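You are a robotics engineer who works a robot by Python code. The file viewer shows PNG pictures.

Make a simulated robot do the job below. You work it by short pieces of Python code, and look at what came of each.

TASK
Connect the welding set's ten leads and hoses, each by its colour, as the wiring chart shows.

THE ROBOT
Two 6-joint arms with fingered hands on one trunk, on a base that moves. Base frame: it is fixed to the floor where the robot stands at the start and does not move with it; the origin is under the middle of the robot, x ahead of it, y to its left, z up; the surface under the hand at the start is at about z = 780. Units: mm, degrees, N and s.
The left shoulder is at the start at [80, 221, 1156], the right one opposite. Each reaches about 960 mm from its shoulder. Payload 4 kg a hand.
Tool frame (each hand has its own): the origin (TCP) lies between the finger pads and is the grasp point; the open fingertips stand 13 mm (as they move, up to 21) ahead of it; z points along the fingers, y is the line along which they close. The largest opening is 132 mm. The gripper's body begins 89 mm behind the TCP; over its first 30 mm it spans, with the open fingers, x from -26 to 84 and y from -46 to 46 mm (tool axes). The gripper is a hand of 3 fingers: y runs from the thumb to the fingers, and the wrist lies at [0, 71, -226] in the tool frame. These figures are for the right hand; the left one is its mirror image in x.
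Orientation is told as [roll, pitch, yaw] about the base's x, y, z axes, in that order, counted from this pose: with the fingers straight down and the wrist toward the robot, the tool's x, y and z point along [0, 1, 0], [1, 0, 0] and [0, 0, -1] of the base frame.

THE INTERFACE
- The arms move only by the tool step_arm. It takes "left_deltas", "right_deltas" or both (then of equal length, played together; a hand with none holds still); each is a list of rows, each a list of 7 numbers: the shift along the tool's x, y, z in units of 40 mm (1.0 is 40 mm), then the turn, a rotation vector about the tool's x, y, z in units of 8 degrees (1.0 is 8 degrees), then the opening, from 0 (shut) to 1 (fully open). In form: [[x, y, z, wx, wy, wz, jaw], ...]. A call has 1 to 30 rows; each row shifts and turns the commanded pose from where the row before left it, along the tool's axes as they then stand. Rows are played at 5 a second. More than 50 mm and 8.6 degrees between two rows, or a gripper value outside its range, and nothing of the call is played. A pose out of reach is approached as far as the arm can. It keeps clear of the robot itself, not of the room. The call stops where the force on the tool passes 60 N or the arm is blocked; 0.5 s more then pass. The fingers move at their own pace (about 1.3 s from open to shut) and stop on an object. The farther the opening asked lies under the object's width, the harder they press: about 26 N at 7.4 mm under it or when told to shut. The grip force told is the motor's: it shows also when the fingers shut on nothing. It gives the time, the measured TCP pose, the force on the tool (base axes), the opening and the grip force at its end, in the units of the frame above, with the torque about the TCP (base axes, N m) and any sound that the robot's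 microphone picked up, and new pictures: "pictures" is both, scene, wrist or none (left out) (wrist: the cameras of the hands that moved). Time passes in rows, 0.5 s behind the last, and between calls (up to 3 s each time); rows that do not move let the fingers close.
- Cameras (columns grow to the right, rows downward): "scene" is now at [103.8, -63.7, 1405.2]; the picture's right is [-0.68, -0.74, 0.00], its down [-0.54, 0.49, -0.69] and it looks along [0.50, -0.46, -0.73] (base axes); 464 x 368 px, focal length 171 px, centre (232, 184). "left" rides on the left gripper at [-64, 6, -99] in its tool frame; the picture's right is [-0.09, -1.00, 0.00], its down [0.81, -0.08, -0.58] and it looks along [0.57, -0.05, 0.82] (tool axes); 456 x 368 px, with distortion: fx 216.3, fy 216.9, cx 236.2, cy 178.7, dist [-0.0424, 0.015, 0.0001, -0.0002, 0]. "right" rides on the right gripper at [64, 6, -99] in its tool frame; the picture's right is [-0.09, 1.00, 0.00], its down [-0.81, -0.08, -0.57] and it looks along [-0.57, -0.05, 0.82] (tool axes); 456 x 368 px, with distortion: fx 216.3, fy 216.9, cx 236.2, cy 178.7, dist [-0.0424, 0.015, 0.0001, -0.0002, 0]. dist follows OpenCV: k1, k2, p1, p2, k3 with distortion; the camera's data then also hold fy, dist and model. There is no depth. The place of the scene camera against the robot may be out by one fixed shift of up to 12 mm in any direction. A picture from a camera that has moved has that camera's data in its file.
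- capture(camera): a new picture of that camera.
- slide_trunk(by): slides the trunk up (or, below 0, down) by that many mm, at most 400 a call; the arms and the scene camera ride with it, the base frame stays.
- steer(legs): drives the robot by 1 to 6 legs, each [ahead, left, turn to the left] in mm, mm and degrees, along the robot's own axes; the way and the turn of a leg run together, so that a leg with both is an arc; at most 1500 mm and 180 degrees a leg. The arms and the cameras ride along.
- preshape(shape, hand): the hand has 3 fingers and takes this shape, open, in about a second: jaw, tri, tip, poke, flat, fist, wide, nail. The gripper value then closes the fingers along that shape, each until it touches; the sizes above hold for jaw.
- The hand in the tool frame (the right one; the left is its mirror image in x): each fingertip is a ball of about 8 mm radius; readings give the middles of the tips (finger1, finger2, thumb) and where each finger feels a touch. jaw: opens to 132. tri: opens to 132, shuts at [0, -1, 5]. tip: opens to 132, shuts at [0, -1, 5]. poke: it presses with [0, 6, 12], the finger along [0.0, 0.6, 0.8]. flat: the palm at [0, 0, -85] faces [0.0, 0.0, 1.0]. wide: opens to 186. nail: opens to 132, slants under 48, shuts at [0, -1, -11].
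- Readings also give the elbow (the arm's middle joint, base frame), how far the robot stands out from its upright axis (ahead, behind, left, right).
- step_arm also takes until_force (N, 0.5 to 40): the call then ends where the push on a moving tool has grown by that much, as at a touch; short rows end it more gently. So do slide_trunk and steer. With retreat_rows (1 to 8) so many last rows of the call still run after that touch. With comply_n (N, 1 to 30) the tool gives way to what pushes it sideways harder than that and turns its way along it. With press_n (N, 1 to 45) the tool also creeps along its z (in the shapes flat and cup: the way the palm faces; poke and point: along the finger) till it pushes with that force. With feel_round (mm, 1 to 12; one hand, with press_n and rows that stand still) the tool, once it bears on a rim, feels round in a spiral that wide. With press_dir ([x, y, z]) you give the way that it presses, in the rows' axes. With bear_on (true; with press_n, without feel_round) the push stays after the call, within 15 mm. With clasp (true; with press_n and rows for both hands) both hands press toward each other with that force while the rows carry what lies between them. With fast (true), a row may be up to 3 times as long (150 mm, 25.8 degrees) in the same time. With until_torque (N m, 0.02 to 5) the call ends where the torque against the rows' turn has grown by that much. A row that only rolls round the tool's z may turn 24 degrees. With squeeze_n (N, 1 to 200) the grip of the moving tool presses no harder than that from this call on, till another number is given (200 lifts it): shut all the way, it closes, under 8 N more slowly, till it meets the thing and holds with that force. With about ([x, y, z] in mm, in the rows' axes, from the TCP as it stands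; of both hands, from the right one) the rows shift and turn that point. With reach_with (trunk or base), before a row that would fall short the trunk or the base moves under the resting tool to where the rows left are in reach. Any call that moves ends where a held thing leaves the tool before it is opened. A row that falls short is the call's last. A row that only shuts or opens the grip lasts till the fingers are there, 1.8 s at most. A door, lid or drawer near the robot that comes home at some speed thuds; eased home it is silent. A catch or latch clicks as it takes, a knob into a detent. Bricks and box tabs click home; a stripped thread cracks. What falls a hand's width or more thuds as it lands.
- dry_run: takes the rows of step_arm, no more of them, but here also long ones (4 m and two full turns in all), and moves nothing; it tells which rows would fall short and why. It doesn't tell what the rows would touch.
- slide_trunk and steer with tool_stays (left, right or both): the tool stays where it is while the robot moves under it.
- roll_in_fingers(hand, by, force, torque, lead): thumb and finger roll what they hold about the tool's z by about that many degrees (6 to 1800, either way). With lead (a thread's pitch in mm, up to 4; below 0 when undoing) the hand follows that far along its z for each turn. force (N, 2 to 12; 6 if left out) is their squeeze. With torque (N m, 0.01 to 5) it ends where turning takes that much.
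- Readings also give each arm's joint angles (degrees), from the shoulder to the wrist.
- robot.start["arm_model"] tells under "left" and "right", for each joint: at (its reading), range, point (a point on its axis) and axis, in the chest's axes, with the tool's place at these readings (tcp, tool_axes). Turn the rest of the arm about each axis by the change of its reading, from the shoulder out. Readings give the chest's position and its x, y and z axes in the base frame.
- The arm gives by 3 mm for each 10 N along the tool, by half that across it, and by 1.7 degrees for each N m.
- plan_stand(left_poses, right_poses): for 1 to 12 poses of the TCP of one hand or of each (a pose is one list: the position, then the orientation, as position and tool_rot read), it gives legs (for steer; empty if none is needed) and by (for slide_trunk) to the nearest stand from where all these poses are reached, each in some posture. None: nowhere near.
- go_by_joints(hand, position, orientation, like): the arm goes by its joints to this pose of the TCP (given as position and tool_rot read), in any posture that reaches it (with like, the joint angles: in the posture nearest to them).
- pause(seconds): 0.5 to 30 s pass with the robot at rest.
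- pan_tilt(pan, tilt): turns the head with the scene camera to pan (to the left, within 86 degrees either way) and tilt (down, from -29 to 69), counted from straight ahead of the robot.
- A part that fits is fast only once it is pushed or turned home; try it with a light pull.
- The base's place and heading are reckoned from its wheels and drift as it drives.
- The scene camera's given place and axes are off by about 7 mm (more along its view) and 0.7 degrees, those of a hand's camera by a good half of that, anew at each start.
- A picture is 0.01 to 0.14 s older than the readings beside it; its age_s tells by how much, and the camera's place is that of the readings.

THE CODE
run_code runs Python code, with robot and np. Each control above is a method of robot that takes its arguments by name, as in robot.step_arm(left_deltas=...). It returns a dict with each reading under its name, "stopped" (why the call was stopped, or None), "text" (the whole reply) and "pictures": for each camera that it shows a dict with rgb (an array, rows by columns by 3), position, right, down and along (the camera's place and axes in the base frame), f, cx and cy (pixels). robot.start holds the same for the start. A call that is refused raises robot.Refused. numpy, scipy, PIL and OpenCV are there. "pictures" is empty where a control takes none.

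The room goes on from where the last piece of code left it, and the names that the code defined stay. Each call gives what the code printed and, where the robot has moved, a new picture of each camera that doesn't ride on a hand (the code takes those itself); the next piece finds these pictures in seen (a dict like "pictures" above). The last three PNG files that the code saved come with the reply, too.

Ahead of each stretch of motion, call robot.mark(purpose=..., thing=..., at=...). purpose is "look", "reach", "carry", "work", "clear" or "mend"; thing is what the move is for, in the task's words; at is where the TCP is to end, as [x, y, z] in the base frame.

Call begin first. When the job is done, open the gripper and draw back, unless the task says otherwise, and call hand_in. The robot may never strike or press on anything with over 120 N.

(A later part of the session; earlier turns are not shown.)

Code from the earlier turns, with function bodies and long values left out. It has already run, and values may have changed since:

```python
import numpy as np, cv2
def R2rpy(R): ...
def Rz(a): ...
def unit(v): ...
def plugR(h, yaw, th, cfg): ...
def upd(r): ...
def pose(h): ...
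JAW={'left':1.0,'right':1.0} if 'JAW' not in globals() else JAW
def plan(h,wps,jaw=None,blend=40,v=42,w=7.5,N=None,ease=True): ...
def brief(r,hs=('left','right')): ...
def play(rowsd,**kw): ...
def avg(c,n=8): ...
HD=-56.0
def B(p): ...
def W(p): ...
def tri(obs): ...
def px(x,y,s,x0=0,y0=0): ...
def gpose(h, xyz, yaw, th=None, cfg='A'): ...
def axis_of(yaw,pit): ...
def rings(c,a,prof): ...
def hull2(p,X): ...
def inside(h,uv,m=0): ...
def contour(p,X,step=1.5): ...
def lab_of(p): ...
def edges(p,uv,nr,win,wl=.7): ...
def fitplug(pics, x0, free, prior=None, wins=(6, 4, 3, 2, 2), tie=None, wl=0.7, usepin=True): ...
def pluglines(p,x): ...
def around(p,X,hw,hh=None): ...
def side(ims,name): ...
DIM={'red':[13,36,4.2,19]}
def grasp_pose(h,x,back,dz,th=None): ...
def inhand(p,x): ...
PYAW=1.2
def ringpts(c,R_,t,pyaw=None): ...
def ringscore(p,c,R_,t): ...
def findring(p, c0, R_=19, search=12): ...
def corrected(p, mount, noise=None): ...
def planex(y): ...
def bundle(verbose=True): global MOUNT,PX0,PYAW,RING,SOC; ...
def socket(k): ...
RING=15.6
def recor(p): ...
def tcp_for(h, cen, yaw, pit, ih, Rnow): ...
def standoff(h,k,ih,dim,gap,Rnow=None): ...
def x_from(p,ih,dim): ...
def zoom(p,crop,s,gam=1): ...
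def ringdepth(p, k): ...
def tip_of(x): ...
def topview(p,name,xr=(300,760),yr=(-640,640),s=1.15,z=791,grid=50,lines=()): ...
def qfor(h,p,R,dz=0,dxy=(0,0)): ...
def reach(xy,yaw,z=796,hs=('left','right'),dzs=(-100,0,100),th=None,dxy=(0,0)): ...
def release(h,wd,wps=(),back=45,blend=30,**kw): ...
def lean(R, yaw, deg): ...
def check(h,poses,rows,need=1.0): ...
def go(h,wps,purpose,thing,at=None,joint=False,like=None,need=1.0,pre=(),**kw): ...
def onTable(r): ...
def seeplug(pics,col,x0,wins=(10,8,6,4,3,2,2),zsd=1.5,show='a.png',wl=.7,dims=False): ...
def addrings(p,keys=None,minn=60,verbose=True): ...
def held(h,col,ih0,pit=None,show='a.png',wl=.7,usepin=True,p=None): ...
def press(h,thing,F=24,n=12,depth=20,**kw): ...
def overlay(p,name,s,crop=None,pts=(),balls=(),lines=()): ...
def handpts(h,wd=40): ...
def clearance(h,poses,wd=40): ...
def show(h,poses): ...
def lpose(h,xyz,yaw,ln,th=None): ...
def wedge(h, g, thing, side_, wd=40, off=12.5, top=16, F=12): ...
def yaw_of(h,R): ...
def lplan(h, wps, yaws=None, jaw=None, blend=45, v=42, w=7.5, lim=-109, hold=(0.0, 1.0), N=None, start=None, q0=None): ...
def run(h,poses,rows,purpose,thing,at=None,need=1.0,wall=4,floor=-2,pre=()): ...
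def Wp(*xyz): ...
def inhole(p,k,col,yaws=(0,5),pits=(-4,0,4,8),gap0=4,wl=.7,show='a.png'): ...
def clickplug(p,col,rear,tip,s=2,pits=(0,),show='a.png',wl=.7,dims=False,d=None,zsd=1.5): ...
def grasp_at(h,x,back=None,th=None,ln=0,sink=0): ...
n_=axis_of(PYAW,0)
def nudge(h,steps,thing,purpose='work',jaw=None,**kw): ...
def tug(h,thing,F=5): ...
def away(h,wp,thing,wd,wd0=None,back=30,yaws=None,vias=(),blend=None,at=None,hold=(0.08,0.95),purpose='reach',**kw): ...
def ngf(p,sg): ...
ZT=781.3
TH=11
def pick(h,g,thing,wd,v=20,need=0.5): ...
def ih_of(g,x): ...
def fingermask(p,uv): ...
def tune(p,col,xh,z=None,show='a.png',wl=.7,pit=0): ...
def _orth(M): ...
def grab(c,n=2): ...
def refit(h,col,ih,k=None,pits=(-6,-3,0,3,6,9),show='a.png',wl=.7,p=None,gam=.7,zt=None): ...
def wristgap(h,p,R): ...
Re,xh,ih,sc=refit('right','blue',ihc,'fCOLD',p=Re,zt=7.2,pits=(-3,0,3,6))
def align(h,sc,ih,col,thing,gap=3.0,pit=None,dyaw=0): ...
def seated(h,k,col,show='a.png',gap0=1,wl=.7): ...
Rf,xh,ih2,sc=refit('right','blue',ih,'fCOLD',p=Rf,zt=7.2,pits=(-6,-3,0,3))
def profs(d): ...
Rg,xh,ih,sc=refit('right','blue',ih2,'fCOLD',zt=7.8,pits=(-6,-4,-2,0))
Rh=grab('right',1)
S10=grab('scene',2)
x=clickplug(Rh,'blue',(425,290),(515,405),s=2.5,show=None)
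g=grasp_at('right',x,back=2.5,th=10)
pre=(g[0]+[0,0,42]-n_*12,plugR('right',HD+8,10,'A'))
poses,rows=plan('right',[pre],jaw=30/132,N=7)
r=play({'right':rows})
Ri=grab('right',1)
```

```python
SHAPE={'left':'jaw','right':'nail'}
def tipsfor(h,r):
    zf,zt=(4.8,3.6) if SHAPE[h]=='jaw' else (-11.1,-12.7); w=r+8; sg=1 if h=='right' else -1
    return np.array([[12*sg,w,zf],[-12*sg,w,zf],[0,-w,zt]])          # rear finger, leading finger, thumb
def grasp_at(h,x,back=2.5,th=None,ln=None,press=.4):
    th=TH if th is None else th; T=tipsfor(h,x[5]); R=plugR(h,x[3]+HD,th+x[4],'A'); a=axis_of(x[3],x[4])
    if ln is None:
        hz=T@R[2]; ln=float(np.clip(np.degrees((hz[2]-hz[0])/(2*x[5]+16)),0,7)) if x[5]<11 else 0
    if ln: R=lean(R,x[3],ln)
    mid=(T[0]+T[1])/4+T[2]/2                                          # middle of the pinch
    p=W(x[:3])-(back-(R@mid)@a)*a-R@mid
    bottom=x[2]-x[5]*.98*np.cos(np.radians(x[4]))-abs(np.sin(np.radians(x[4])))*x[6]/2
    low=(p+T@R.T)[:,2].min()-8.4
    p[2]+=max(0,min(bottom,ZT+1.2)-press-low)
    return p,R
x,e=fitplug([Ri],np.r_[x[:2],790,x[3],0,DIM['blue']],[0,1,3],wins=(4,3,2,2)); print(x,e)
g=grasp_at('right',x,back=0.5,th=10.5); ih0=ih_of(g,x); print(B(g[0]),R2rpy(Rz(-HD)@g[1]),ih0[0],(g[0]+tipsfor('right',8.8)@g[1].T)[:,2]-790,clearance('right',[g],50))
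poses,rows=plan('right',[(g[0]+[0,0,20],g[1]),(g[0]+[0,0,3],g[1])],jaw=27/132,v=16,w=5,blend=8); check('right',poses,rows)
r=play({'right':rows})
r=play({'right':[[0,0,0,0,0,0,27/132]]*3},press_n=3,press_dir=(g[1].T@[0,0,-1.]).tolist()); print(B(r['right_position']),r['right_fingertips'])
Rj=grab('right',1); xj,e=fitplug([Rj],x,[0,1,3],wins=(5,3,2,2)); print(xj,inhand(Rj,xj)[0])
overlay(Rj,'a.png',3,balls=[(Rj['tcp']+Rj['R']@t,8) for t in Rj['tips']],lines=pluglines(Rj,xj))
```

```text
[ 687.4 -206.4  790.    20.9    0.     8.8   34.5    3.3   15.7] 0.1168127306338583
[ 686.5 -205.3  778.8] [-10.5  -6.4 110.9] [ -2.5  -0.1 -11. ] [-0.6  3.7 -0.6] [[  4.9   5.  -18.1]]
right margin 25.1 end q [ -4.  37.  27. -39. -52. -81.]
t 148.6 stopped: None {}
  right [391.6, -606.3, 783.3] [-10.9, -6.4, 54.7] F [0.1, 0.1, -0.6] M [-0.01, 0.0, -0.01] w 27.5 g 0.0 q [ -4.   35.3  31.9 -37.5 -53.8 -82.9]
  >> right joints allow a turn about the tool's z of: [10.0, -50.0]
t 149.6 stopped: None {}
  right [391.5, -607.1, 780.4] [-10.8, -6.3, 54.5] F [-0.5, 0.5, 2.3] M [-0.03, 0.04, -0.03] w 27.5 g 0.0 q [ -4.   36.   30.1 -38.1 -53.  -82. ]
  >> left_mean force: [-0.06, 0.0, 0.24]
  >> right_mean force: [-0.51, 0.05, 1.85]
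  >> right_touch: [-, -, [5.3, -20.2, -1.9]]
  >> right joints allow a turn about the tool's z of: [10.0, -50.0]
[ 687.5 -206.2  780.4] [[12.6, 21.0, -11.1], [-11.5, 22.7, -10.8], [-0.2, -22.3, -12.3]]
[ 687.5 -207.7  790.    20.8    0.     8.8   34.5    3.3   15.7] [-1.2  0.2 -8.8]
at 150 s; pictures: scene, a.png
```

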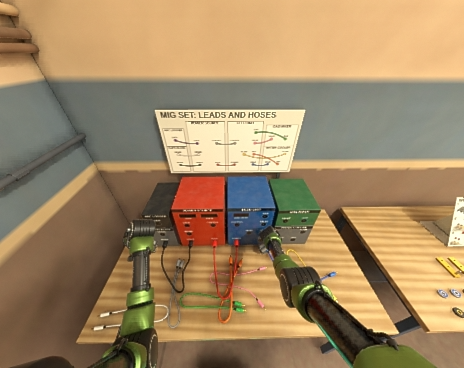

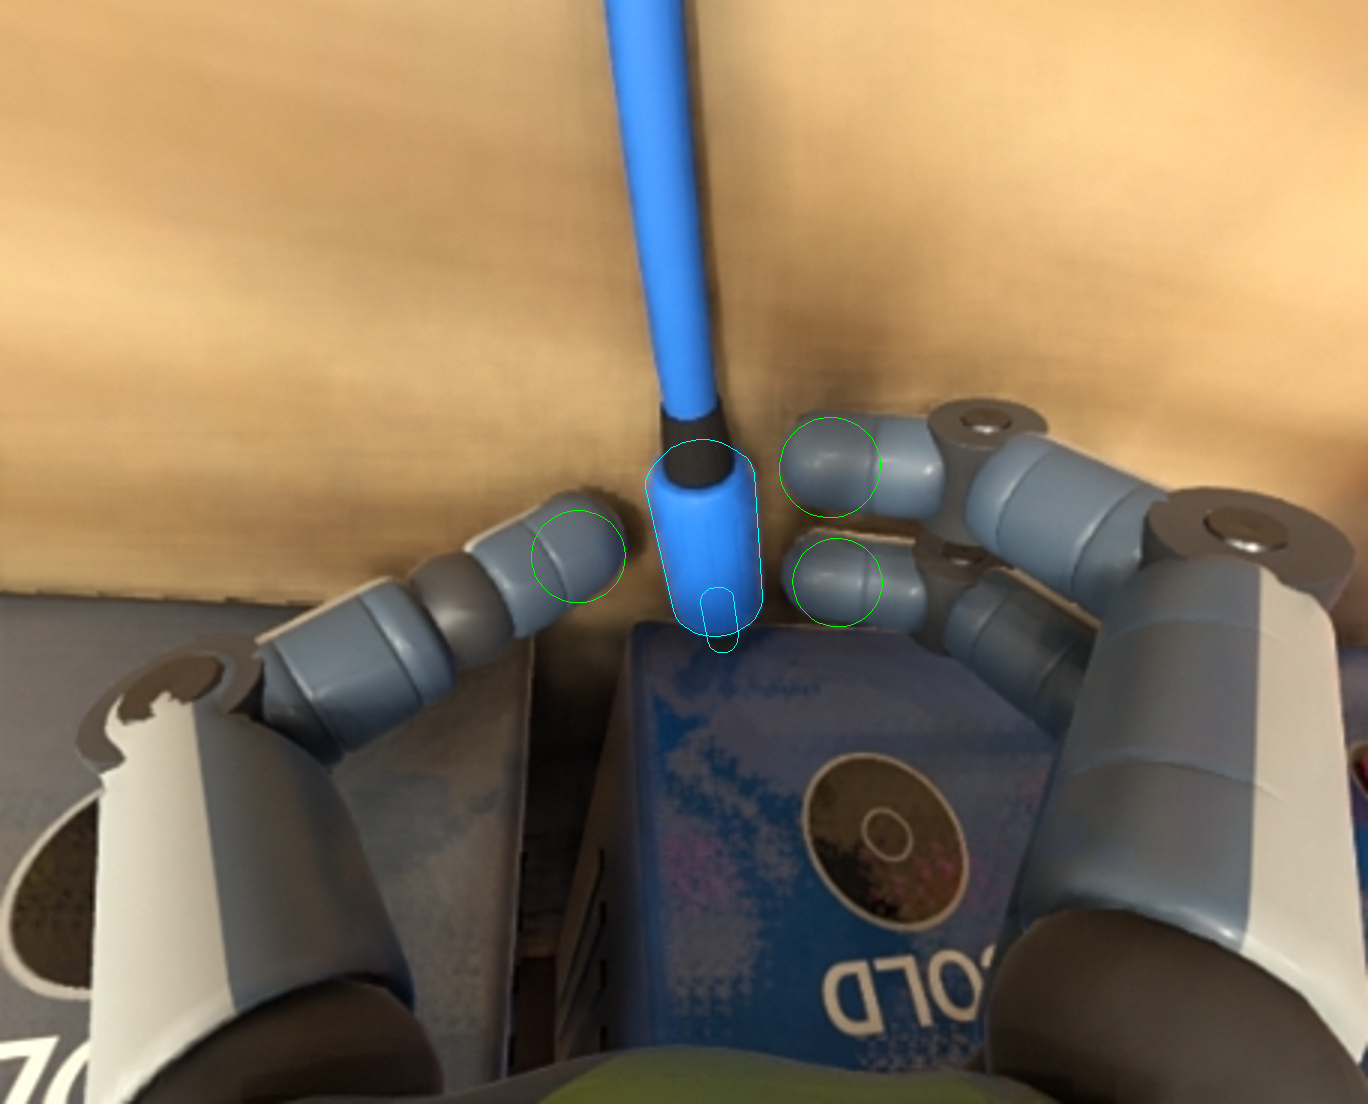

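```python
r=play({'right':[[0,0,0,0,0,0,0]]*3},press_n=3,press_dir=(g[1].T@[0,0,-1.]).tolist()); print(B(r['right_position']),r['right_fingertips'])
Rk=grab('right',1); xk,e=fitplug([Rk],xj,[0,1,2,3],wins=(5,3,2,2)); print(xk,e,inhand(Rk,xk)[0])
overlay(Rk,'a.png',7,(150,115,320,235),balls=[(Rk['tcp']+Rk['R']@t,8) for t in Rk['tips']],lines=pluglines(Rk,xk))
```

```text
t 151.9 stopped: None {}
  right [390.9, -606.8, 780.5] [-10.7, -6.4, 54.8] F [-0.8, 0.1, 1.6] M [0.0, 0.02, 0.02] w 13.9 g 26.3 q [ -4.   36.3  29.3 -38.2 -52.5 -81.7]
  >> left_mean force: [0.05, 0.02, -0.01]
  >> right_mean force: [-0.28, 0.15, 4.0]
  >> right_touch: [[10.1, 9.7, -10.9], [-11.5, 8.7, -9.0], [0.7, -8.6, -12.4]]
  >> right joints allow a turn about the tool's z of: [10.0, -50.0]
[ 686.9 -206.5  780.5] [[12.0, 15.1, -11.9], [-12.2, 14.3, -10.9], [-0.3, -13.3, -14.1]]
[ 687.1 -208.   790.7   17.9    0.     8.8   34.5    3.3   15.7] 0.1694859185672334 [ -1.2  -0.5 -10.3]
at 152 s; pictures: scene, a.png
```

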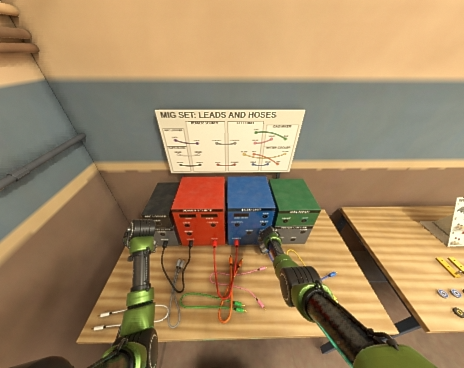

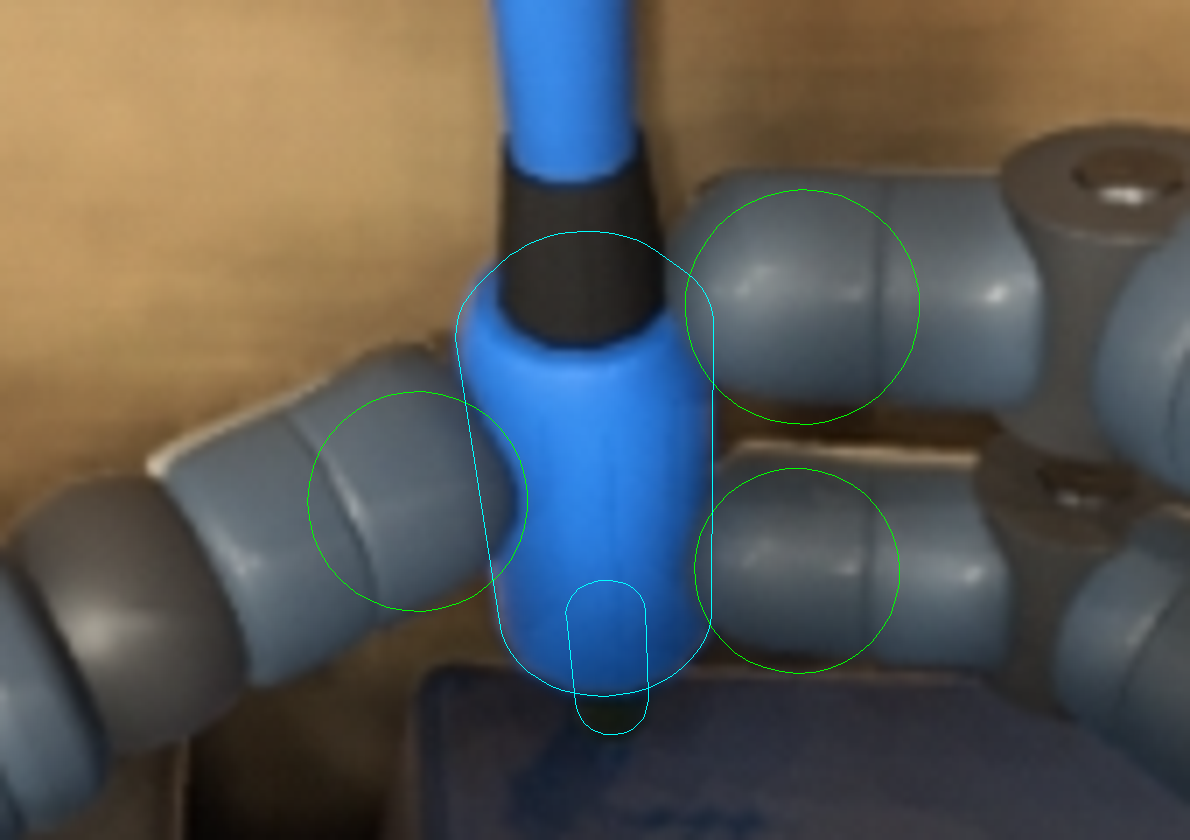

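```python
ih=(np.array([-1.2,-.5,-10.2]),inhand(Rk,xk)[1])
g=standoff('right','fCOLD',ih,DIM['blue'],9); g=(g[0]+Rz(HD)@[-1,-2,0],g[1]); p0,R_=pose('right')
poses,rows=lplan('right',[(p0+[0,0,30]-n_*14,None),g],hold=(0.15,1),blend=[20],v=25,w=5)
r=run('right',poses,rows,'carry','blue hose, first plug, to FEED UNIT COLD',floor=-20); print(r['right_fingertips'])
_grab=grab
def grab(c,n=1): return _grab(c,n)
Rd,xh,ih,sc=refit('right','blue',ih,'fCOLD',pits=(-4,-2,0,2,4,6))
```

```text
max lean 0 clear of units 11, bench -6; right margin 33.4 end q [-12.  35.  38. -43. -74. -66.]
t 153.5 stopped: None {}
  right [416.0, -577.2, 819.3] [-10.6, -0.1, 39.1] F [-0.6, 0.0, -1.2] M [-0.02, -0.01, 0.05] w 12.9 g 26.2 q [-11.6  33.1  41.2 -42.7 -74.4 -67.3]
  >> right_touch: [[9.9, 9.0, -11.0], [-10.2, 7.9, -9.3], [-0.5, -8.8, -11.4]]
  >> right joints allow a turn about the tool's z of: [20.0, -80.0]
  bench [ 676.4 -169.2  819.3] aim [ 677.4 -170.3  820.2] 6 rows
[[12.5, 14.2, -11.5], [-12.2, 14.3, -10.9], [-0.3, -13.3, -14.1]]
  pitch scan [(-3.8, 0.72, 827.6), (-1.8, 0.41, 828.9), (0.2, 0.27, 830.0), (2.2, 0.36, 831.1), (4.2, 0.22, 832.2), (6.2, 0.33, 833.2)]
held [ 676.  -171.5  829.8    3.     3.9] err 0.23 tip [ 708.9 -169.7  832. ] in hand [ -0.6  -1.  -10.2] [-99.3  -3.7  11.4]
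socket [ 719.7 -169.2  830.3] (map [ 719.7 -167.3  830.4] ) ring pts 76 err 0.09  socket - tip [10.8  0.5 -1.7]
at 154 s; pictures: scene, a.png
```

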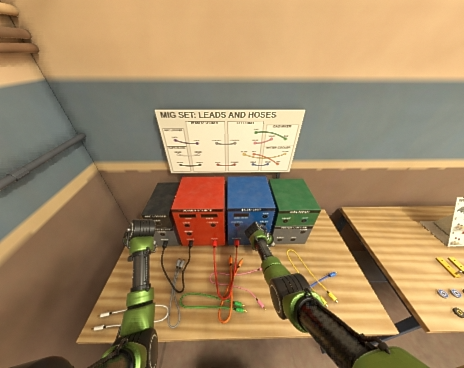

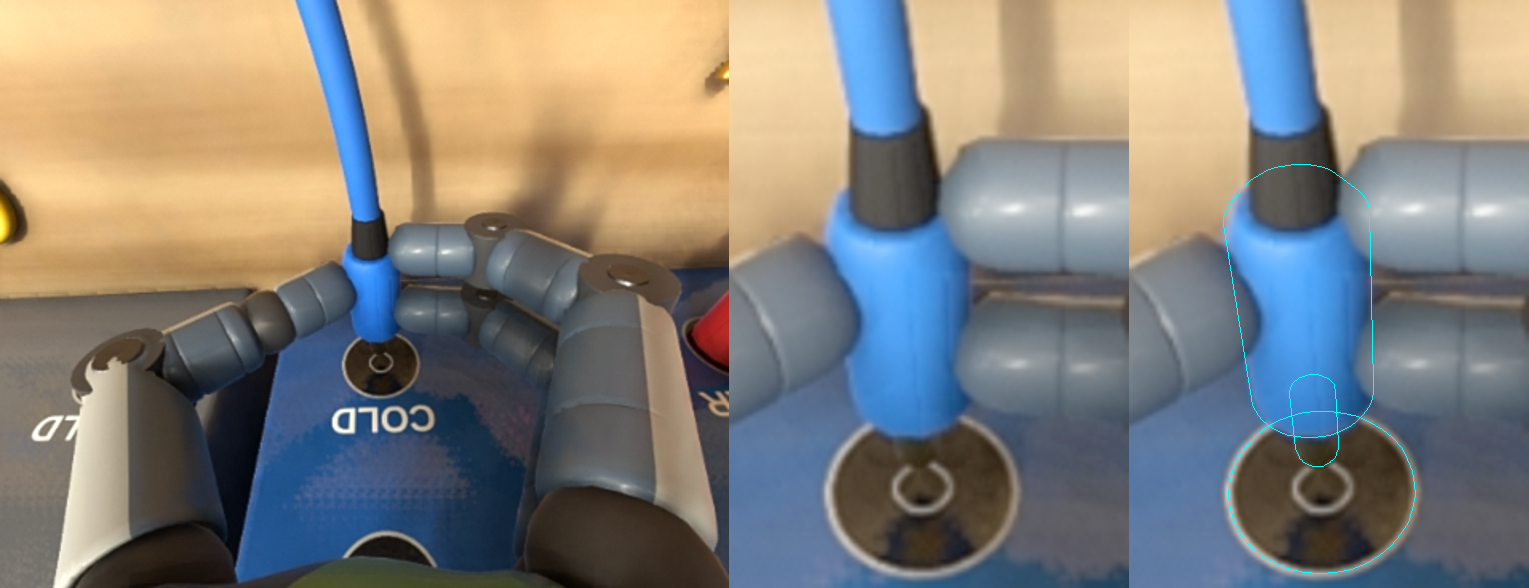

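```python
def probe(h,dB,thing,depth=5,F=3.5,purpose='carry'):
    # dB: socket minus tip, bench frame; sideways part first, then straight along the socket's axis
    nb=Rz(-HD)@axis_of(PYAW,0); dB=np.array(dB,float); L=dB@nb; lat=dB-L*nb
    steps=[]; run_=max(L-3,0.5); k=max(1,int(np.ceil(run_/5)))
    for i in range(k): steps.append(nb*run_/k+(lat if i==0 else 0))
    rest=L+depth-run_; k=int(np.ceil(rest/2.2)); steps+=[nb*rest/k]*k+[np.zeros(3)]
    return nudge(h,steps,thing,purpose=purpose,until_force=F)
r=probe('right',[10.8,.5,-1.0],'blue hose, first plug, into FEED UNIT COLD')
Re=grab('right'); side([overlay(Re,None,2),zoom(Re,(200,130,280,235),7,.6)],'a.png'); print(ringdepth(Re,'fCOLD')[0],B(Re['tcp']))
```

```text
t 155.8 stopped: stopped in row 4 (right hand): the force on the tool changed by as much as was asked; the commanded pose now lies on the row's line, as far along as the tool got {}
  right [419.0, -584.1, 817.1] [-10.5, -0.2, 39.2] F [0.1, -0.2, 0.6] M [-0.01, -0.01, 0.05] w 11.3 g 25.1 q [-11.5  35.8  36.3 -43.1 -72.7 -65.9]
  >> right_touch: [[8.6, 9.2, -7.8], [-13.4, 7.7, -6.7], [0.1, -7.6, -10.7]]
  >> right joints allow a turn about the tool's z of: [10.0, -80.0]
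  >> stopped in row 4 (right hand): the force on the tool changed by as much as was asked; the commanded pose now lies on the row's line, as far along as the tool got
  went [ 6.6 -0.2 -2.5] F [ 0.2 -0.   0.6] M [ 0.3 -1.4  5. ]
[ 719.  -169.7  830.1] [ 684.4 -170.2  817.7]
at 156 s; pictures: scene, a.png
```

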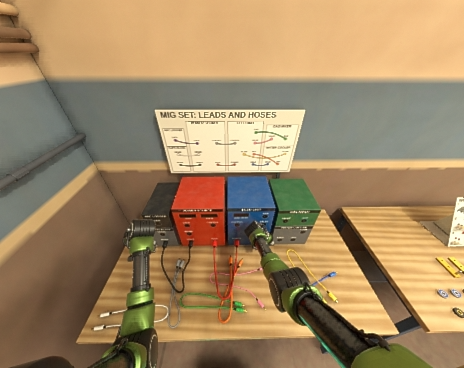

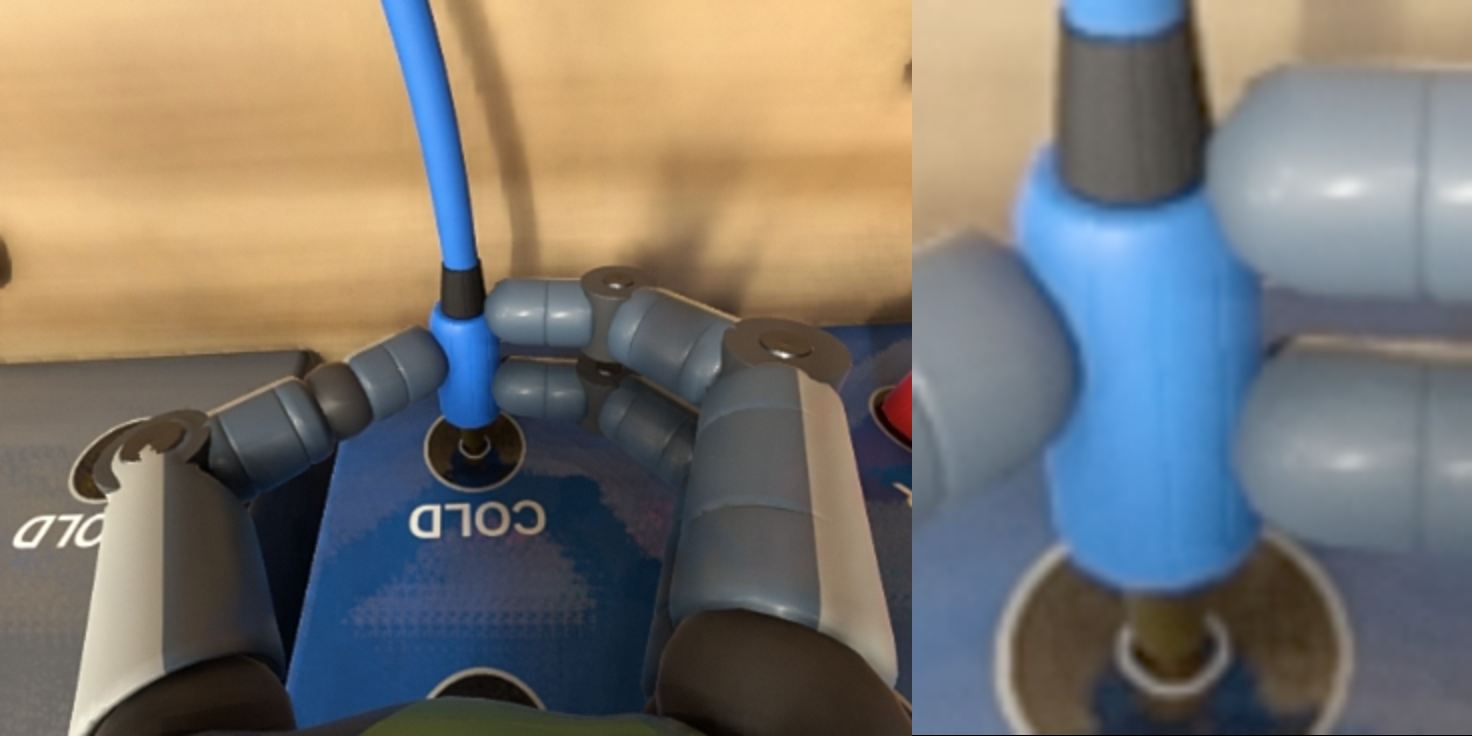

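```python
for zt in (-9,-7.5,-6,-4.5):
    print(zt); refit('right','blue',ih,'fCOLD',p=Re,zt=zt,pits=(-4,-2,0,2),show=None)
for p in (Rk,Rd,Re):
    for pit in (0,3):
        x0=x_from(p,(np.array([-1,-1,-8.]),ih[1]),DIM['blue']); x0[4]=pit
        x_,e=fitplug([p],x0,range(4),wins=(4,3,2,2)); print(pit,inhand(p,x_)[0],tip_of(x_),round(e,2))
```

```text
-9
  pitch scan [(-0.1, 0.98, 826.6), (1.9, 0.51, 827.9), (3.9, 0.35, 829.1), (5.9, 0.3, 830.2)]
held [ 683.7 -171.3  826.7    2.3    8.7] err 0.20 tip [ 716.3 -170.   831.7] in hand [-0.9 -1.  -9. ] [-99.8  -4.9   3. ]
socket [ 719.  -169.7  830.1] (map [ 719.7 -167.3  830.4] ) ring pts 72 err 0.08  socket - tip [ 2.7  0.3 -1.6]
-7.5
  pitch scan [(-0.1, 0.94, 825.3), (1.9, 0.44, 826.7), (3.9, 0.3, 827.8), (5.9, 0.31, 829.0)]
held [ 685.3 -171.4  825.5    2.6    9.4] err 0.15 tip [ 717.8 -169.9  830.9] in hand [-2.2 -1.3 -7.5] [-99.9  -4.2   1.8]
socket [ 719.  -169.7  830.1] (map [ 719.7 -167.3  830.4] ) ring pts 72 err 0.08  socket - tip [ 1.2  0.2 -0.7]
-6
  pitch scan [(-0.1, 0.27, 824.3), (1.9, 1.01, 825.2), (3.9, 0.29, 826.6), (5.9, 0.28, 827.8)]
held [ 687.5 -171.4  824.4    2.4    6.5] err 0.18 tip [ 720.3 -170.1  828.1] in hand [-4.2 -1.5 -6. ] [-99.6  -4.8   6.9]
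socket [ 719.  -169.7  830.1] (map [ 719.7 -167.3  830.4] ) ring pts 72 err 0.08  socket - tip [-1.3  0.4  2.1]
-4.5
  pitch scan [(-0.1, 0.55, 822.6), (1.9, 0.88, 823.8), (3.9, 0.4, 825.2), (5.9, 0.37, 826.4)]
held [ 688.3 -171.5  823.     3.1   11.3] err 0.23 tip [ 720.6 -169.8  829.5] in hand [-4.7 -1.7 -4.5] [-99.9  -3.4  -1.5]
socket [ 719.  -169.7  830.1] (map [ 719.7 -167.3  830.4] ) ring pts 72 err 0.08  socket - tip [-1.6  0.1  0.7]
0 [ -1.2  -0.5 -10.4] [ 718.3 -197.9  790.7] 0.17
3 [-1.6 -0.5 -9.1] [ 718.9 -197.8  791.2] 0.24
0 [-2.1 -1.2 -9.4] [ 710.6 -169.7  829.3] 0.21
3 [-2.2 -1.2 -8.9] [ 710.7 -169.8  830.5] 0.26
0 [-1.6 -1.5 -7.4] [ 717.7 -171.5  825.2] 0.35
3 [-1.2 -1.  -9.7] [ 716.8 -170.3  829.2] 0.21
at 156 s; pictures: none, as the robot has not moved
```

```python
r=nudge('right',[[-1.2,0,1.4],[0,0,.7],[2,.1,0],[2.2,.1,.1],[2.2,.1,.4],[2.2,.1,.5],[2,0,.5],[0,0,0]],'blue hose, first plug, into FEED UNIT COLD',purpose='mend',until_force=6,squeeze_n=11)
Rf=grab('right'); side([overlay(Rf,None,2),zoom(Rf,(200,130,280,235),7,.6)],'a.png'); print(ringdepth(Rf,'fCOLD')[0],B(Rf['tcp']),r['right_fingertips'])
```

```text
t 157.9 stopped: stopped in row 4 (right hand): the held thing left the tool; the commanded pose is now the measured one {}
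  right [421.0, -581.9, 819.3] [-10.5, -0.2, 39.2] F [-0.3, 0.2, 0.1] M [0.01, -0.01, -0.04] w 0.2 g 12.6 q [-11.6  35.1  37.9 -42.9 -73.5 -66.4]
  >> right joints allow a turn about the tool's z of: [20.0, -80.0]
  >> stopped in row 4 (right hand): the held thing left the tool; the commanded pose is now the measured one
  went [-1.3  2.5  1.6] F [-0.3 -0.1  0.1] M [ 1.4  0.3 -4. ]
[ 719.  -168.7  829.5] [ 682.7 -168.5  819.1] [[11.8, 5.1, -10.8], [-12.0, 5.0, -11.4], [0.2, -5.8, -12.5]]
at 158 s; pictures: scene, a.png
```

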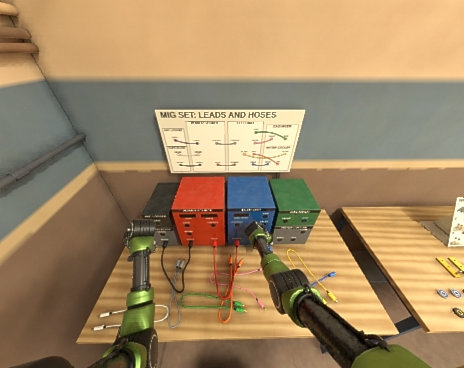

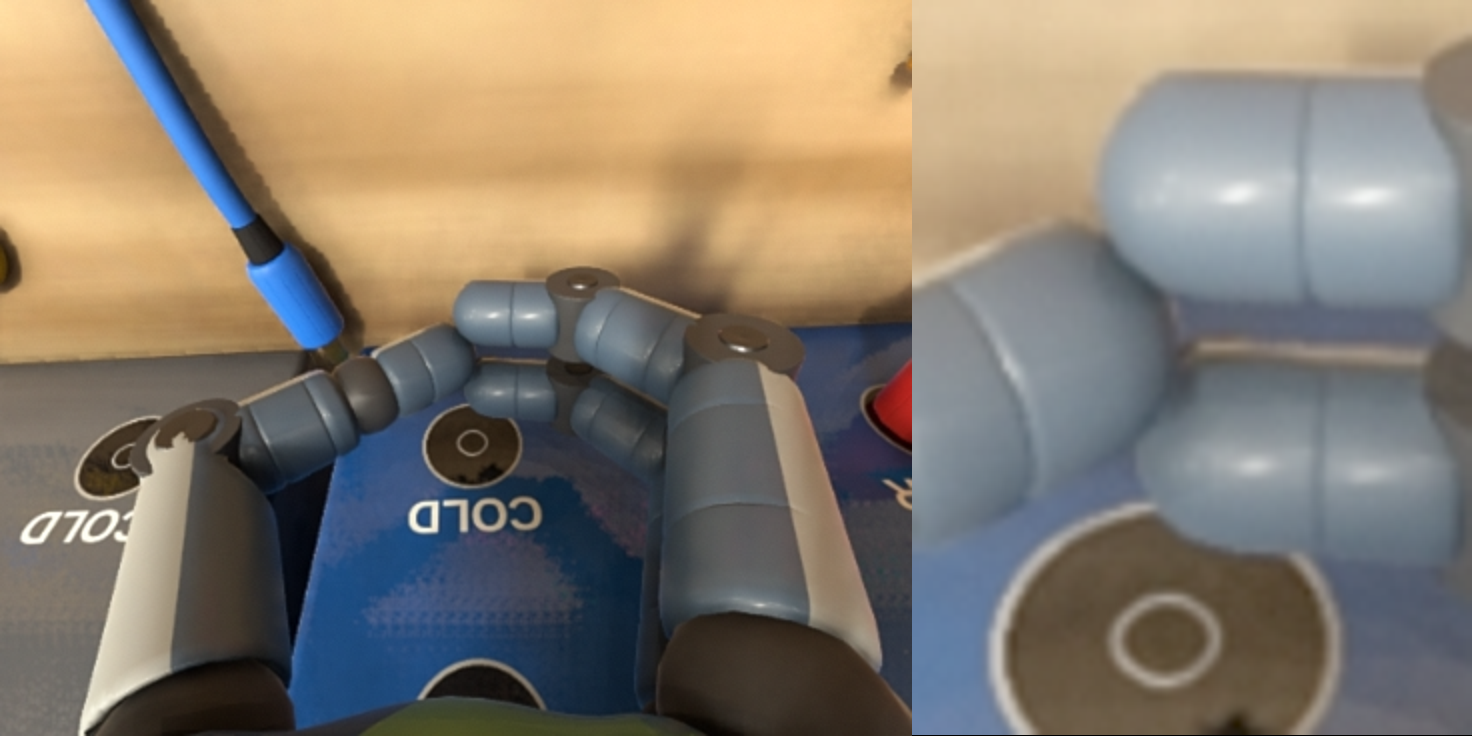

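```python
x=clickplug(Rf,'blue',(268,258),(343,362),s=2,show=None)
robot.mark(purpose='mend',thing='blue hose, first plug (slipped out): pick it up again',at=W([x[0]-3,x[1],797]).round().tolist())
r=upd(robot.preshape(shape='jaw',hand='right')); SHAPE['right']='jaw'; JAW['right']=1.0; print(B(r['right_position']),r['right_fingertips'])
g=grasp_at('right',x,back=2.5,th=8); print(B(g[0]),R2rpy(Rz(-HD)@g[1]),clearance('right',[g],28),wristgap('right',*g))
pre=(g[0]+[0,0,32]-n_*10,Rz(-5)@g[1])
poses,rows=plan('right',[(pose('right')[0]+[0,0,14]-n_*14,pose('right')[1]),pre],jaw=28/132,N=8,blend=10); check('right',poses,rows); print(clearance('right',poses,60)[:,0])
r=play({'right':rows})
Ri=grab('right'); x,e=fitplug([Ri],np.r_[x[:2],790,x[3],0,DIM['blue']],[0,1,3],wins=(6,4,3,2,2)); print(x,e)
overlay(Ri,'a.png',3,lines=pluglines(Ri,x))
```

```text
blue [ 687.9 -226.7  791.2   15.1    0.     8.8   34.5    3.3   15.7] err 0.13 click length 49.3
[ 683.2 -167.7  819.5] [[11.4, 67.9, 7.0], [-11.7, 70.4, 6.6], [0.3, -71.3, 5.6]]
[ 685.5 -227.7  795.5] [ -8.   -4.9 105.1] [[13.4  7.   0.4]] (np.float64(34.38356841651069), np.float64(1024.1688006484032))
right margin 37.4 end q [ -3.  31.  46. -37. -70. -83.]
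[22.4 30.2 31.8 31.6 31.5 29.3 27.6 26.8]
t 161.0 stopped: None {}
  right [362.8, -609.2, 826.5] [-8.2, -4.9, 44.1] F [0.2, 0.0, 0.4] M [-0.02, 0.01, -0.02] w 28.6 g 0.0 q [ -3.2  30.2  48.7 -36.5 -70.8 -83.4]
  >> right joints allow a turn about the tool's z of: [30.0, -70.0]
[ 689.1 -229.   790.    15.1    0.     8.8   34.5    3.3   15.7] 0.15652872159888517
at 161 s; pictures: scene, a.png
```

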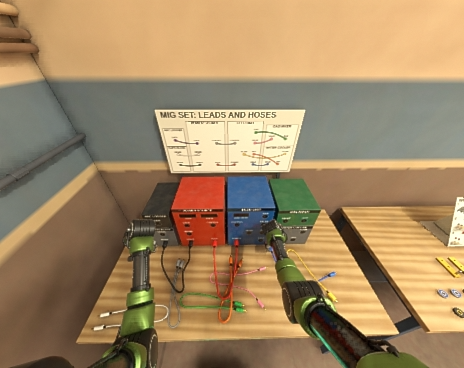

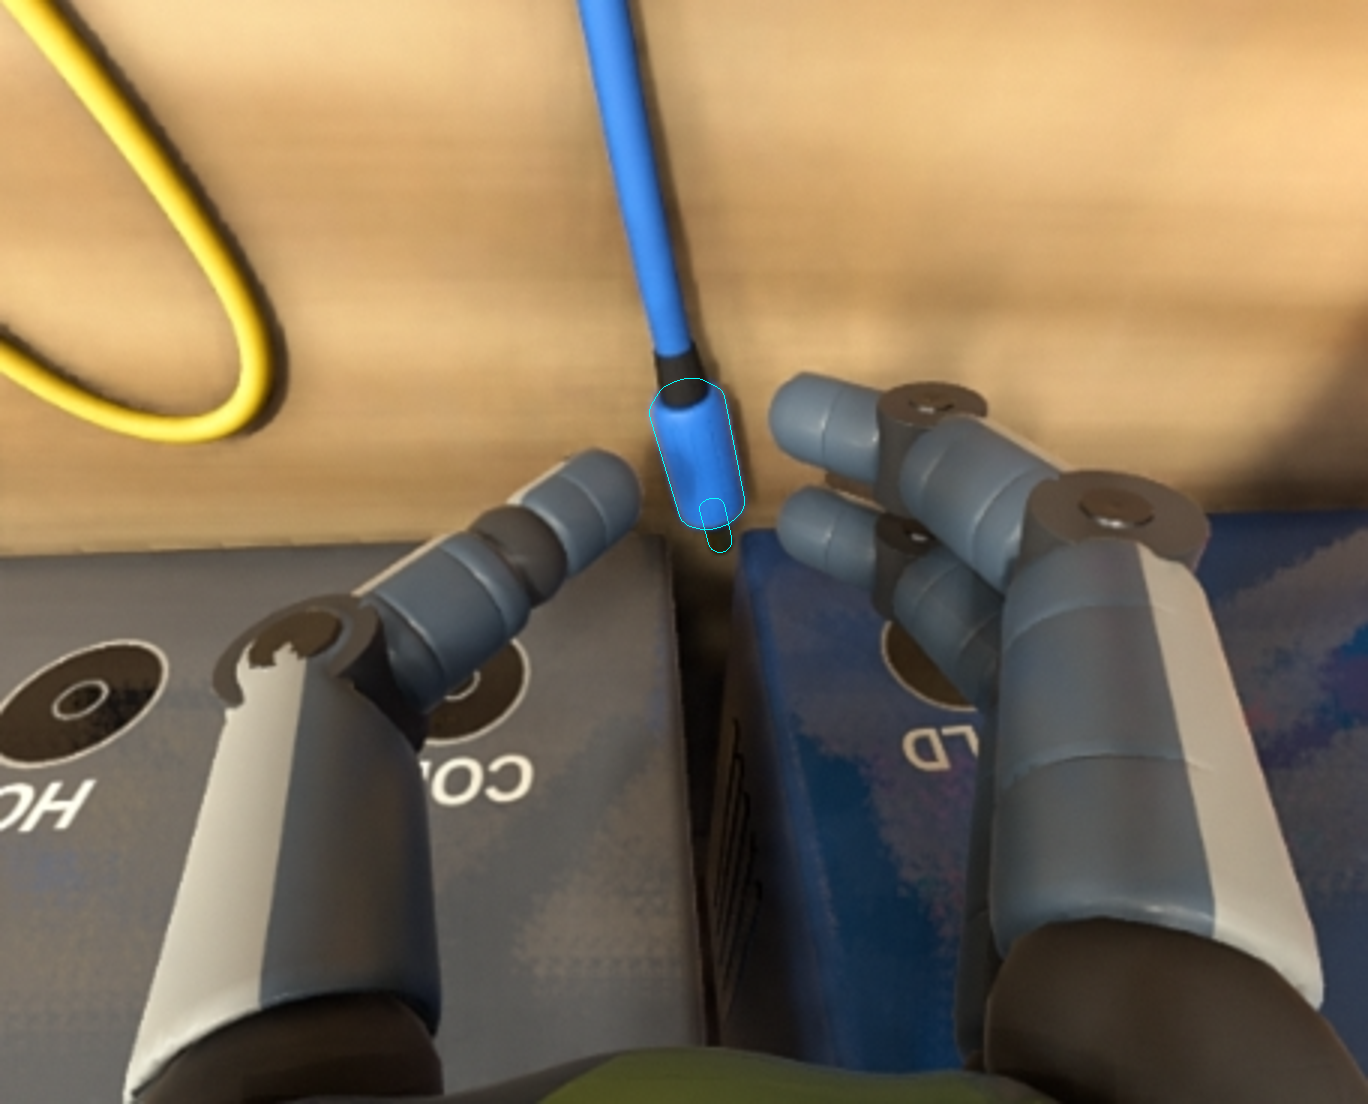

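```python
g=grasp_at('right',x,back=2.5,th=8)
poses,rows=plan('right',[(g[0]+[0,0,14],g[1]),(g[0]+[0,0,2],g[1])],jaw=25/132,v=14,w=5,blend=6); check('right',poses,rows)
r=play({'right':rows})
dn=(g[1].T@[0,0,-1.]).tolist()
r=play({'right':[[0,0,0,0,0,0,25/132]]*4},press_n=5,press_dir=dn); print(B(r['right_position']),r['right_fingertips'])
Rj=grab('right'); xj,e=fitplug([Rj],x,[0,1,3],wins=(5,3,2,2)); print(xj,inhand(Rj,xj)[0],B(Rj['tcp'])); xj,e=fitplug([Rj],xj,[0,1,2,3],wins=(3,2,2)); print(xj,inhand(Rj,xj)[0])
print('tip heights',(Rj['tcp']+Rj['tips']@Rj['R'].T)[:,2]-ZT)
```

```text
right margin 26.3 end q [ -3.  38.  28. -40. -58. -80.]
t 162.2 stopped: None {}
  right [373.8, -619.0, 796.7] [-7.7, -4.8, 48.9] F [-0.7, -0.3, 1.1] M [0.01, -0.01, 0.0] w 26.7 g 0.1 q [ -3.2  37.1  31.3 -39.1 -59.8 -80.6]
  >> right_touch: [-, -, [5.2, -22.8, 14.2]]
  >> right joints allow a turn about the tool's z of: [10.0, -60.0]
t 163.4 stopped: None {}
  right [373.1, -619.0, 796.2] [-7.7, -4.4, 48.9] F [-2.1, 0.7, 5.0] M [-0.04, 0.11, -0.04] w 24.8 g 0.0 q [ -3.2  37.5  30.4 -39.6 -59.5 -80.1]
  >> left_mean force: [0.08, -0.03, -0.03]
  >> right_mean force: [-1.09, 0.2, 4.61]
  >> right_touch: [-, -, [5.3, -21.6, 13.7]]
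  >> right joints allow a turn about the tool's z of: [10.0, -60.0]
[ 687.1 -228.1  796.2] [[11.9, 20.0, 5.1], [-12.2, 21.5, 5.4], [0.6, -21.6, 3.8]]
[ 689.2 -229.5  790.    15.     0.     8.8   34.5    3.3   15.7] [-0.5 -1.7  6.6] [ 687.5 -228.7  796.5]
[ 688.5 -229.6  790.7   15.     0.     8.8   34.5    3.3   15.7] [ 0.1 -1.6  5.8]
tip heights [10.1 13.2  9.7]
at 163 s; pictures: scene
```

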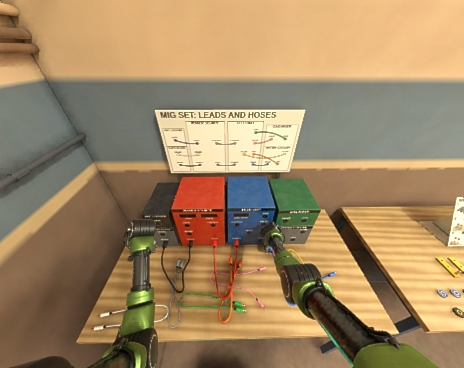

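```python
r=play({'right':[[0,0,0,0,0,0,0]]*2},press_n=3,press_dir=dn,squeeze_n=9); print(B(r['right_position']),r['right_fingertips'])
def refit(h,col,ih,k=None,pits=(-3,0,3,6),show='a.png',wl=.7,p=None,gam=.7):
    p=p or grab(h); d=DIM[col]; x00=x_from(p,ih,d); out=[]
    for dp in pits:
        x0=x00.copy(); x0[4]+=dp
        x_,e=fitplug([p],x0,range(4),wins=(5,3,2,2),wl=wl); out.append((e,x_))
    print('  scan (pitch, err, depth in hand, tip z)',[(round(float(x_[4]),1),round(e,2),round(float(inhand(p,x_)[0][2]),1),round(float(tip_of(x_)[2]),1)) for e,x_ in out])
    e,x=min(out,key=lambda t:t[0]+.01*abs(t[1][4]-x00[4])+.01*abs(inhand(p,t[1])[0][2]-ih[0][2])); ih=inhand(p,x)
    print('held',x[:5],'err %.2f'%e,'tip',tip_of(x),'in hand',ih[0],ih[1]*100); sc=None; L=pluglines(p,x)
    if k:
        sc,f=ringdepth(p,k); print('socket',sc,'(map',socket(k),') ring pts',f['n'],'err %.2f'%f['err'],' socket - tip',sc-tip_of(x)); L=L+[ringpts(sc,RING,np.linspace(0,6.3,40))]
        p['ring']=f
    q=dict(p); q['rgb']=(255*(p['rgb']/255.)**gam).astype(np.uint8)
    if show: side([overlay(p,None,1.3),overlay(q,None,5.5,(195,110,285,232)),overlay(q,None,5.5,(195,110,285,232),lines=L)],show)
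    return p,x,ih,sc
Rk,xh,ih,_=refit('right','blue',inhand(Rj,xj),pits=(0,),show='b.png')
g=standoff('right','fCOLD',ih,DIM['blue'],9); g=tcp_for('right',W(socket('fCOLD')+[-1,-2,.5])-n_*(33+9),PYAW,2,ih,None); p0,R_=pose('right')
poses,rows=lplan('right',[(p0+[0,0,30]-n_*14,None),g],hold=(0.15,1),blend=[20],v=30,w=6)
r=run('right',poses,rows,'carry','blue hose, first plug, to FEED UNIT COLD',wall=-5); print(r['right_fingertips'])
Rd,xh,ih,sc=refit('right','blue',ih,'fCOLD',pits=(-2,0,2,4,6))
```

```text
t 164.8 stopped: None {}
  right [374.0, -617.4, 795.2] [-7.9, -4.8, 48.9] F [0.7, -0.6, 1.7] M [0.01, 0.0, 0.03] w 14.8 g 9.2 q [ -3.2  37.2  31.  -39.2 -59.6 -80.5]
  >> left_mean force: [-0.48, -0.11, -0.41]
  >> right_mean force: [0.18, -0.43, 1.57]
  >> right_touch: [[10.4, 9.1, 5.9], [-11.4, 8.4, 6.0], [0.4, -8.0, 6.2]]
  >> right joints allow a turn about the tool's z of: [10.0, -60.0]
[ 686.3 -226.5  795.2] [[12.8, 15.1, 5.2], [-12.3, 14.9, 6.2], [-1.0, -14.4, 2.1]]
  scan (pitch, err, depth in hand, tip z) [(0.0, 0.23, 5.2, 790.5)]
held [ 687.6 -227.4  790.5   14.3    0. ] err 0.23 tip [ 719.5 -219.3  790.5] in hand [ 0.4 -0.6  5.2] [-99.1  -1.   13.5]
  max lean 0 clear of units 17, bench 12; right margin 34.5 end q [-12.  34.  42. -42. -78. -67.]
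t 166.0 stopped: stopped in row 4 (right hand): the held thing left the tool; the commanded pose is now the measured one {}
  right [379.2, -598.0, 824.8] [-8.7, -3.3, 44.1] F [-0.7, -0.4, 0.4] M [0.01, 0.02, -0.02] w 0.0 g 0.1 q [ -6.   29.9  48.7 -38.4 -71.8 -80.2]
  >> right joints allow a turn about the tool's z of: [40.0, -70.0]
  >> stopped in row 4 (right hand): the held thing left the tool; the commanded pose is now the measured one
  bench [ 673.1 -211.3  824.8] aim [ 676.2 -170.3  836.1] 5 rows
Traceback (most recent call last):
  File "code94", line 20, in <module>
    r=run('right',poses,rows,'carry','blue hose, first plug, to FEED UNIT COLD',wall=-5); print(r['right_fingertips'])
AssertionError: fell short
at 166 s; pictures: scene, b.png
```

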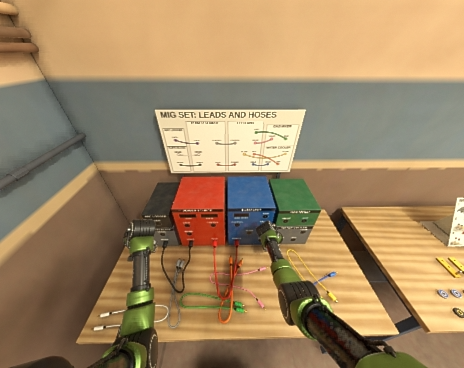

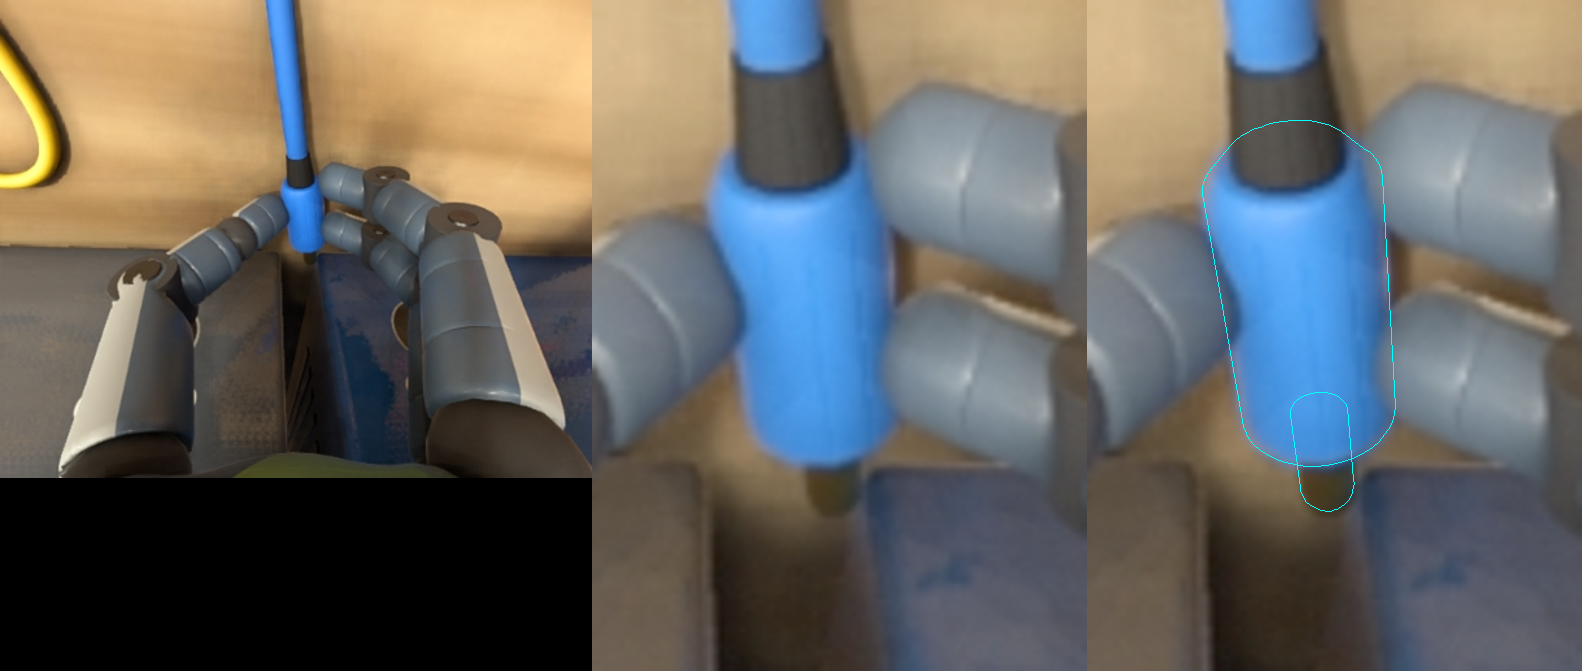

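```python
Rl=grab('right'); overlay(Rl,'a.png',2)
for d in ([8.8,34.5,3.3,15.7],[9.0,35.2,3.4,16.0]):
    for pit in (2,5,8):
        x0=x_from(Re,(np.array([-2,-1,-7.5]),unit([-99,-4,8])),d); x0[4]=pit
        x_,e=fitplug([Re],x0,range(4),wins=(3,2,2)); print(d[0],pit,inhand(Re,x_)[0],tip_of(x_),round(e,2))
    x_,e=fitplug([Rj],np.r_[xj[:5],d],range(4),wins=(3,2,2)); print(' on bench',inhand(Rj,x_)[0],x_[2],round(e,2))
```

```text
8.8 2 [ -0.7  -0.9 -10.4] [ 716.2 -170.3  829.2] 0.17
8.8 5 [-1.5 -1.1 -9.1] [ 717.1 -170.1  829.8] 0.33
8.8 8 [-2.6 -1.3 -7.4] [ 718.3 -170.   830. ] 0.24
 on bench [ 0.1 -1.6  5.8] 790.6699031447142 0.17
9.0 2 [-1.  -0.8 -9.7] [ 717.3 -170.3  828.6] 0.25
9.0 5 [-3.  -1.3 -7. ] [ 719.6 -170.1  828.1] 0.33
9.0 8 [-4.2 -1.5 -5.2] [ 721.  -170.   828.3] 0.24
 on bench [-1.4 -1.8  8.3] 788.4309901233662 0.17
at 166 s; pictures: a.png
```

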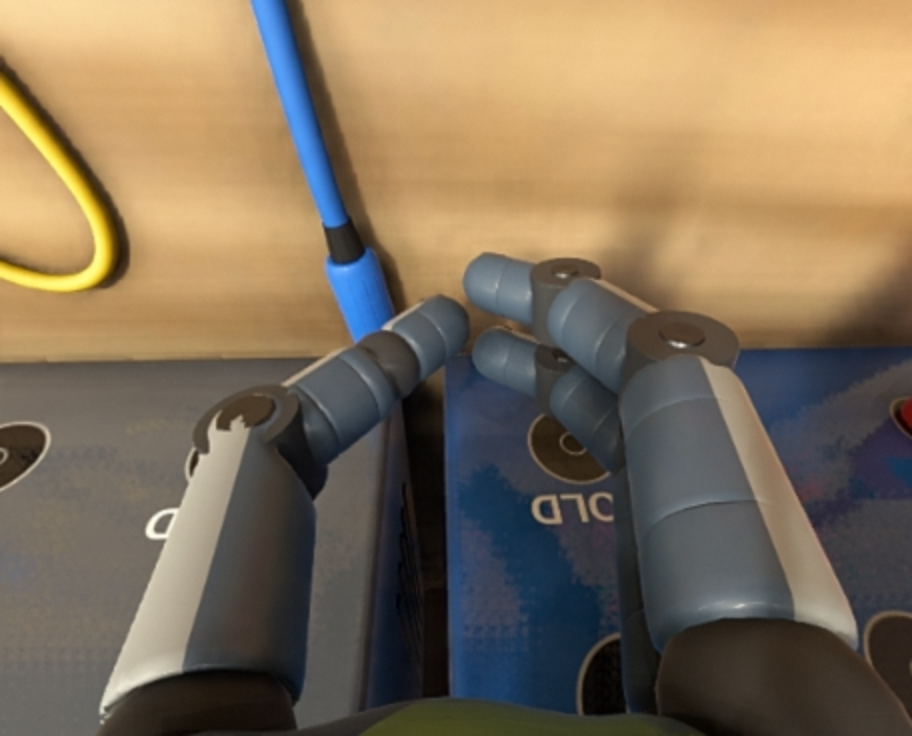

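```python
DIM['blue']=[8.92,35,3.35,15.9]; DIM['orange']=list(DIM['blue']); ZT=780.9
x=clickplug(Rl,'blue',(345,253),(388,365),s=2,show=None)
pre=gpose('right',[x[0]-8,x[1]-1,822],x[3],7); pre=(pre[0],lean(pre[1],x[3],2))
poses,rows=plan('right',[pre],jaw=27/132,v=20,w=4)
r=run('right',poses,rows,'mend','blue hose, first plug (slipped out): pick it up again',at=W([x[0],x[1],796]))
Ri=grab('right'); x,e=fitplug([Ri],np.r_[x[:2],789.7,x[3],0,DIM['blue']],[0,1,3],wins=(6,4,3,2,2)); print(x,e)
x_,e=fitplug([Ri],x,[0,1,2,3],wins=(3,2,2)); print(x_,e)
overlay(Ri,'a.png',2.5,lines=pluglines(Ri,x))
```

```text
blue [ 686.5 -246.9  788.1   11.3    0.     8.9   35.     3.4   15.9] err 0.06 click length 51.7
clear of units 23, bench 28; right margin 40.5 end q [ -2.  33.  43. -40. -68. -83.]
t 167.4 stopped: None {}
  right [352.8, -621.8, 824.0] [-7.0, -2.2, 45.5] F [0.7, -0.6, -0.6] M [0.01, 0.02, -0.04] w 26.5 g 0.0 q [ -2.7  31.8  45.2 -39.4 -69.  -84. ]
  >> right joints allow a turn about the tool's z of: [30.0, -70.0]
  bench [ 678.1 -246.5  824. ] aim [ 678.5 -247.9  822. ] 4 rows
[ 687.5 -244.8  789.7   11.2    0.     8.9   35.     3.4   15.9] 0.1352321335542059
[ 687.1 -244.8  790.2   11.2    0.     8.9   35.     3.4   15.9] 0.10598475433631367
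at 167 s; pictures: scene, a.png
```

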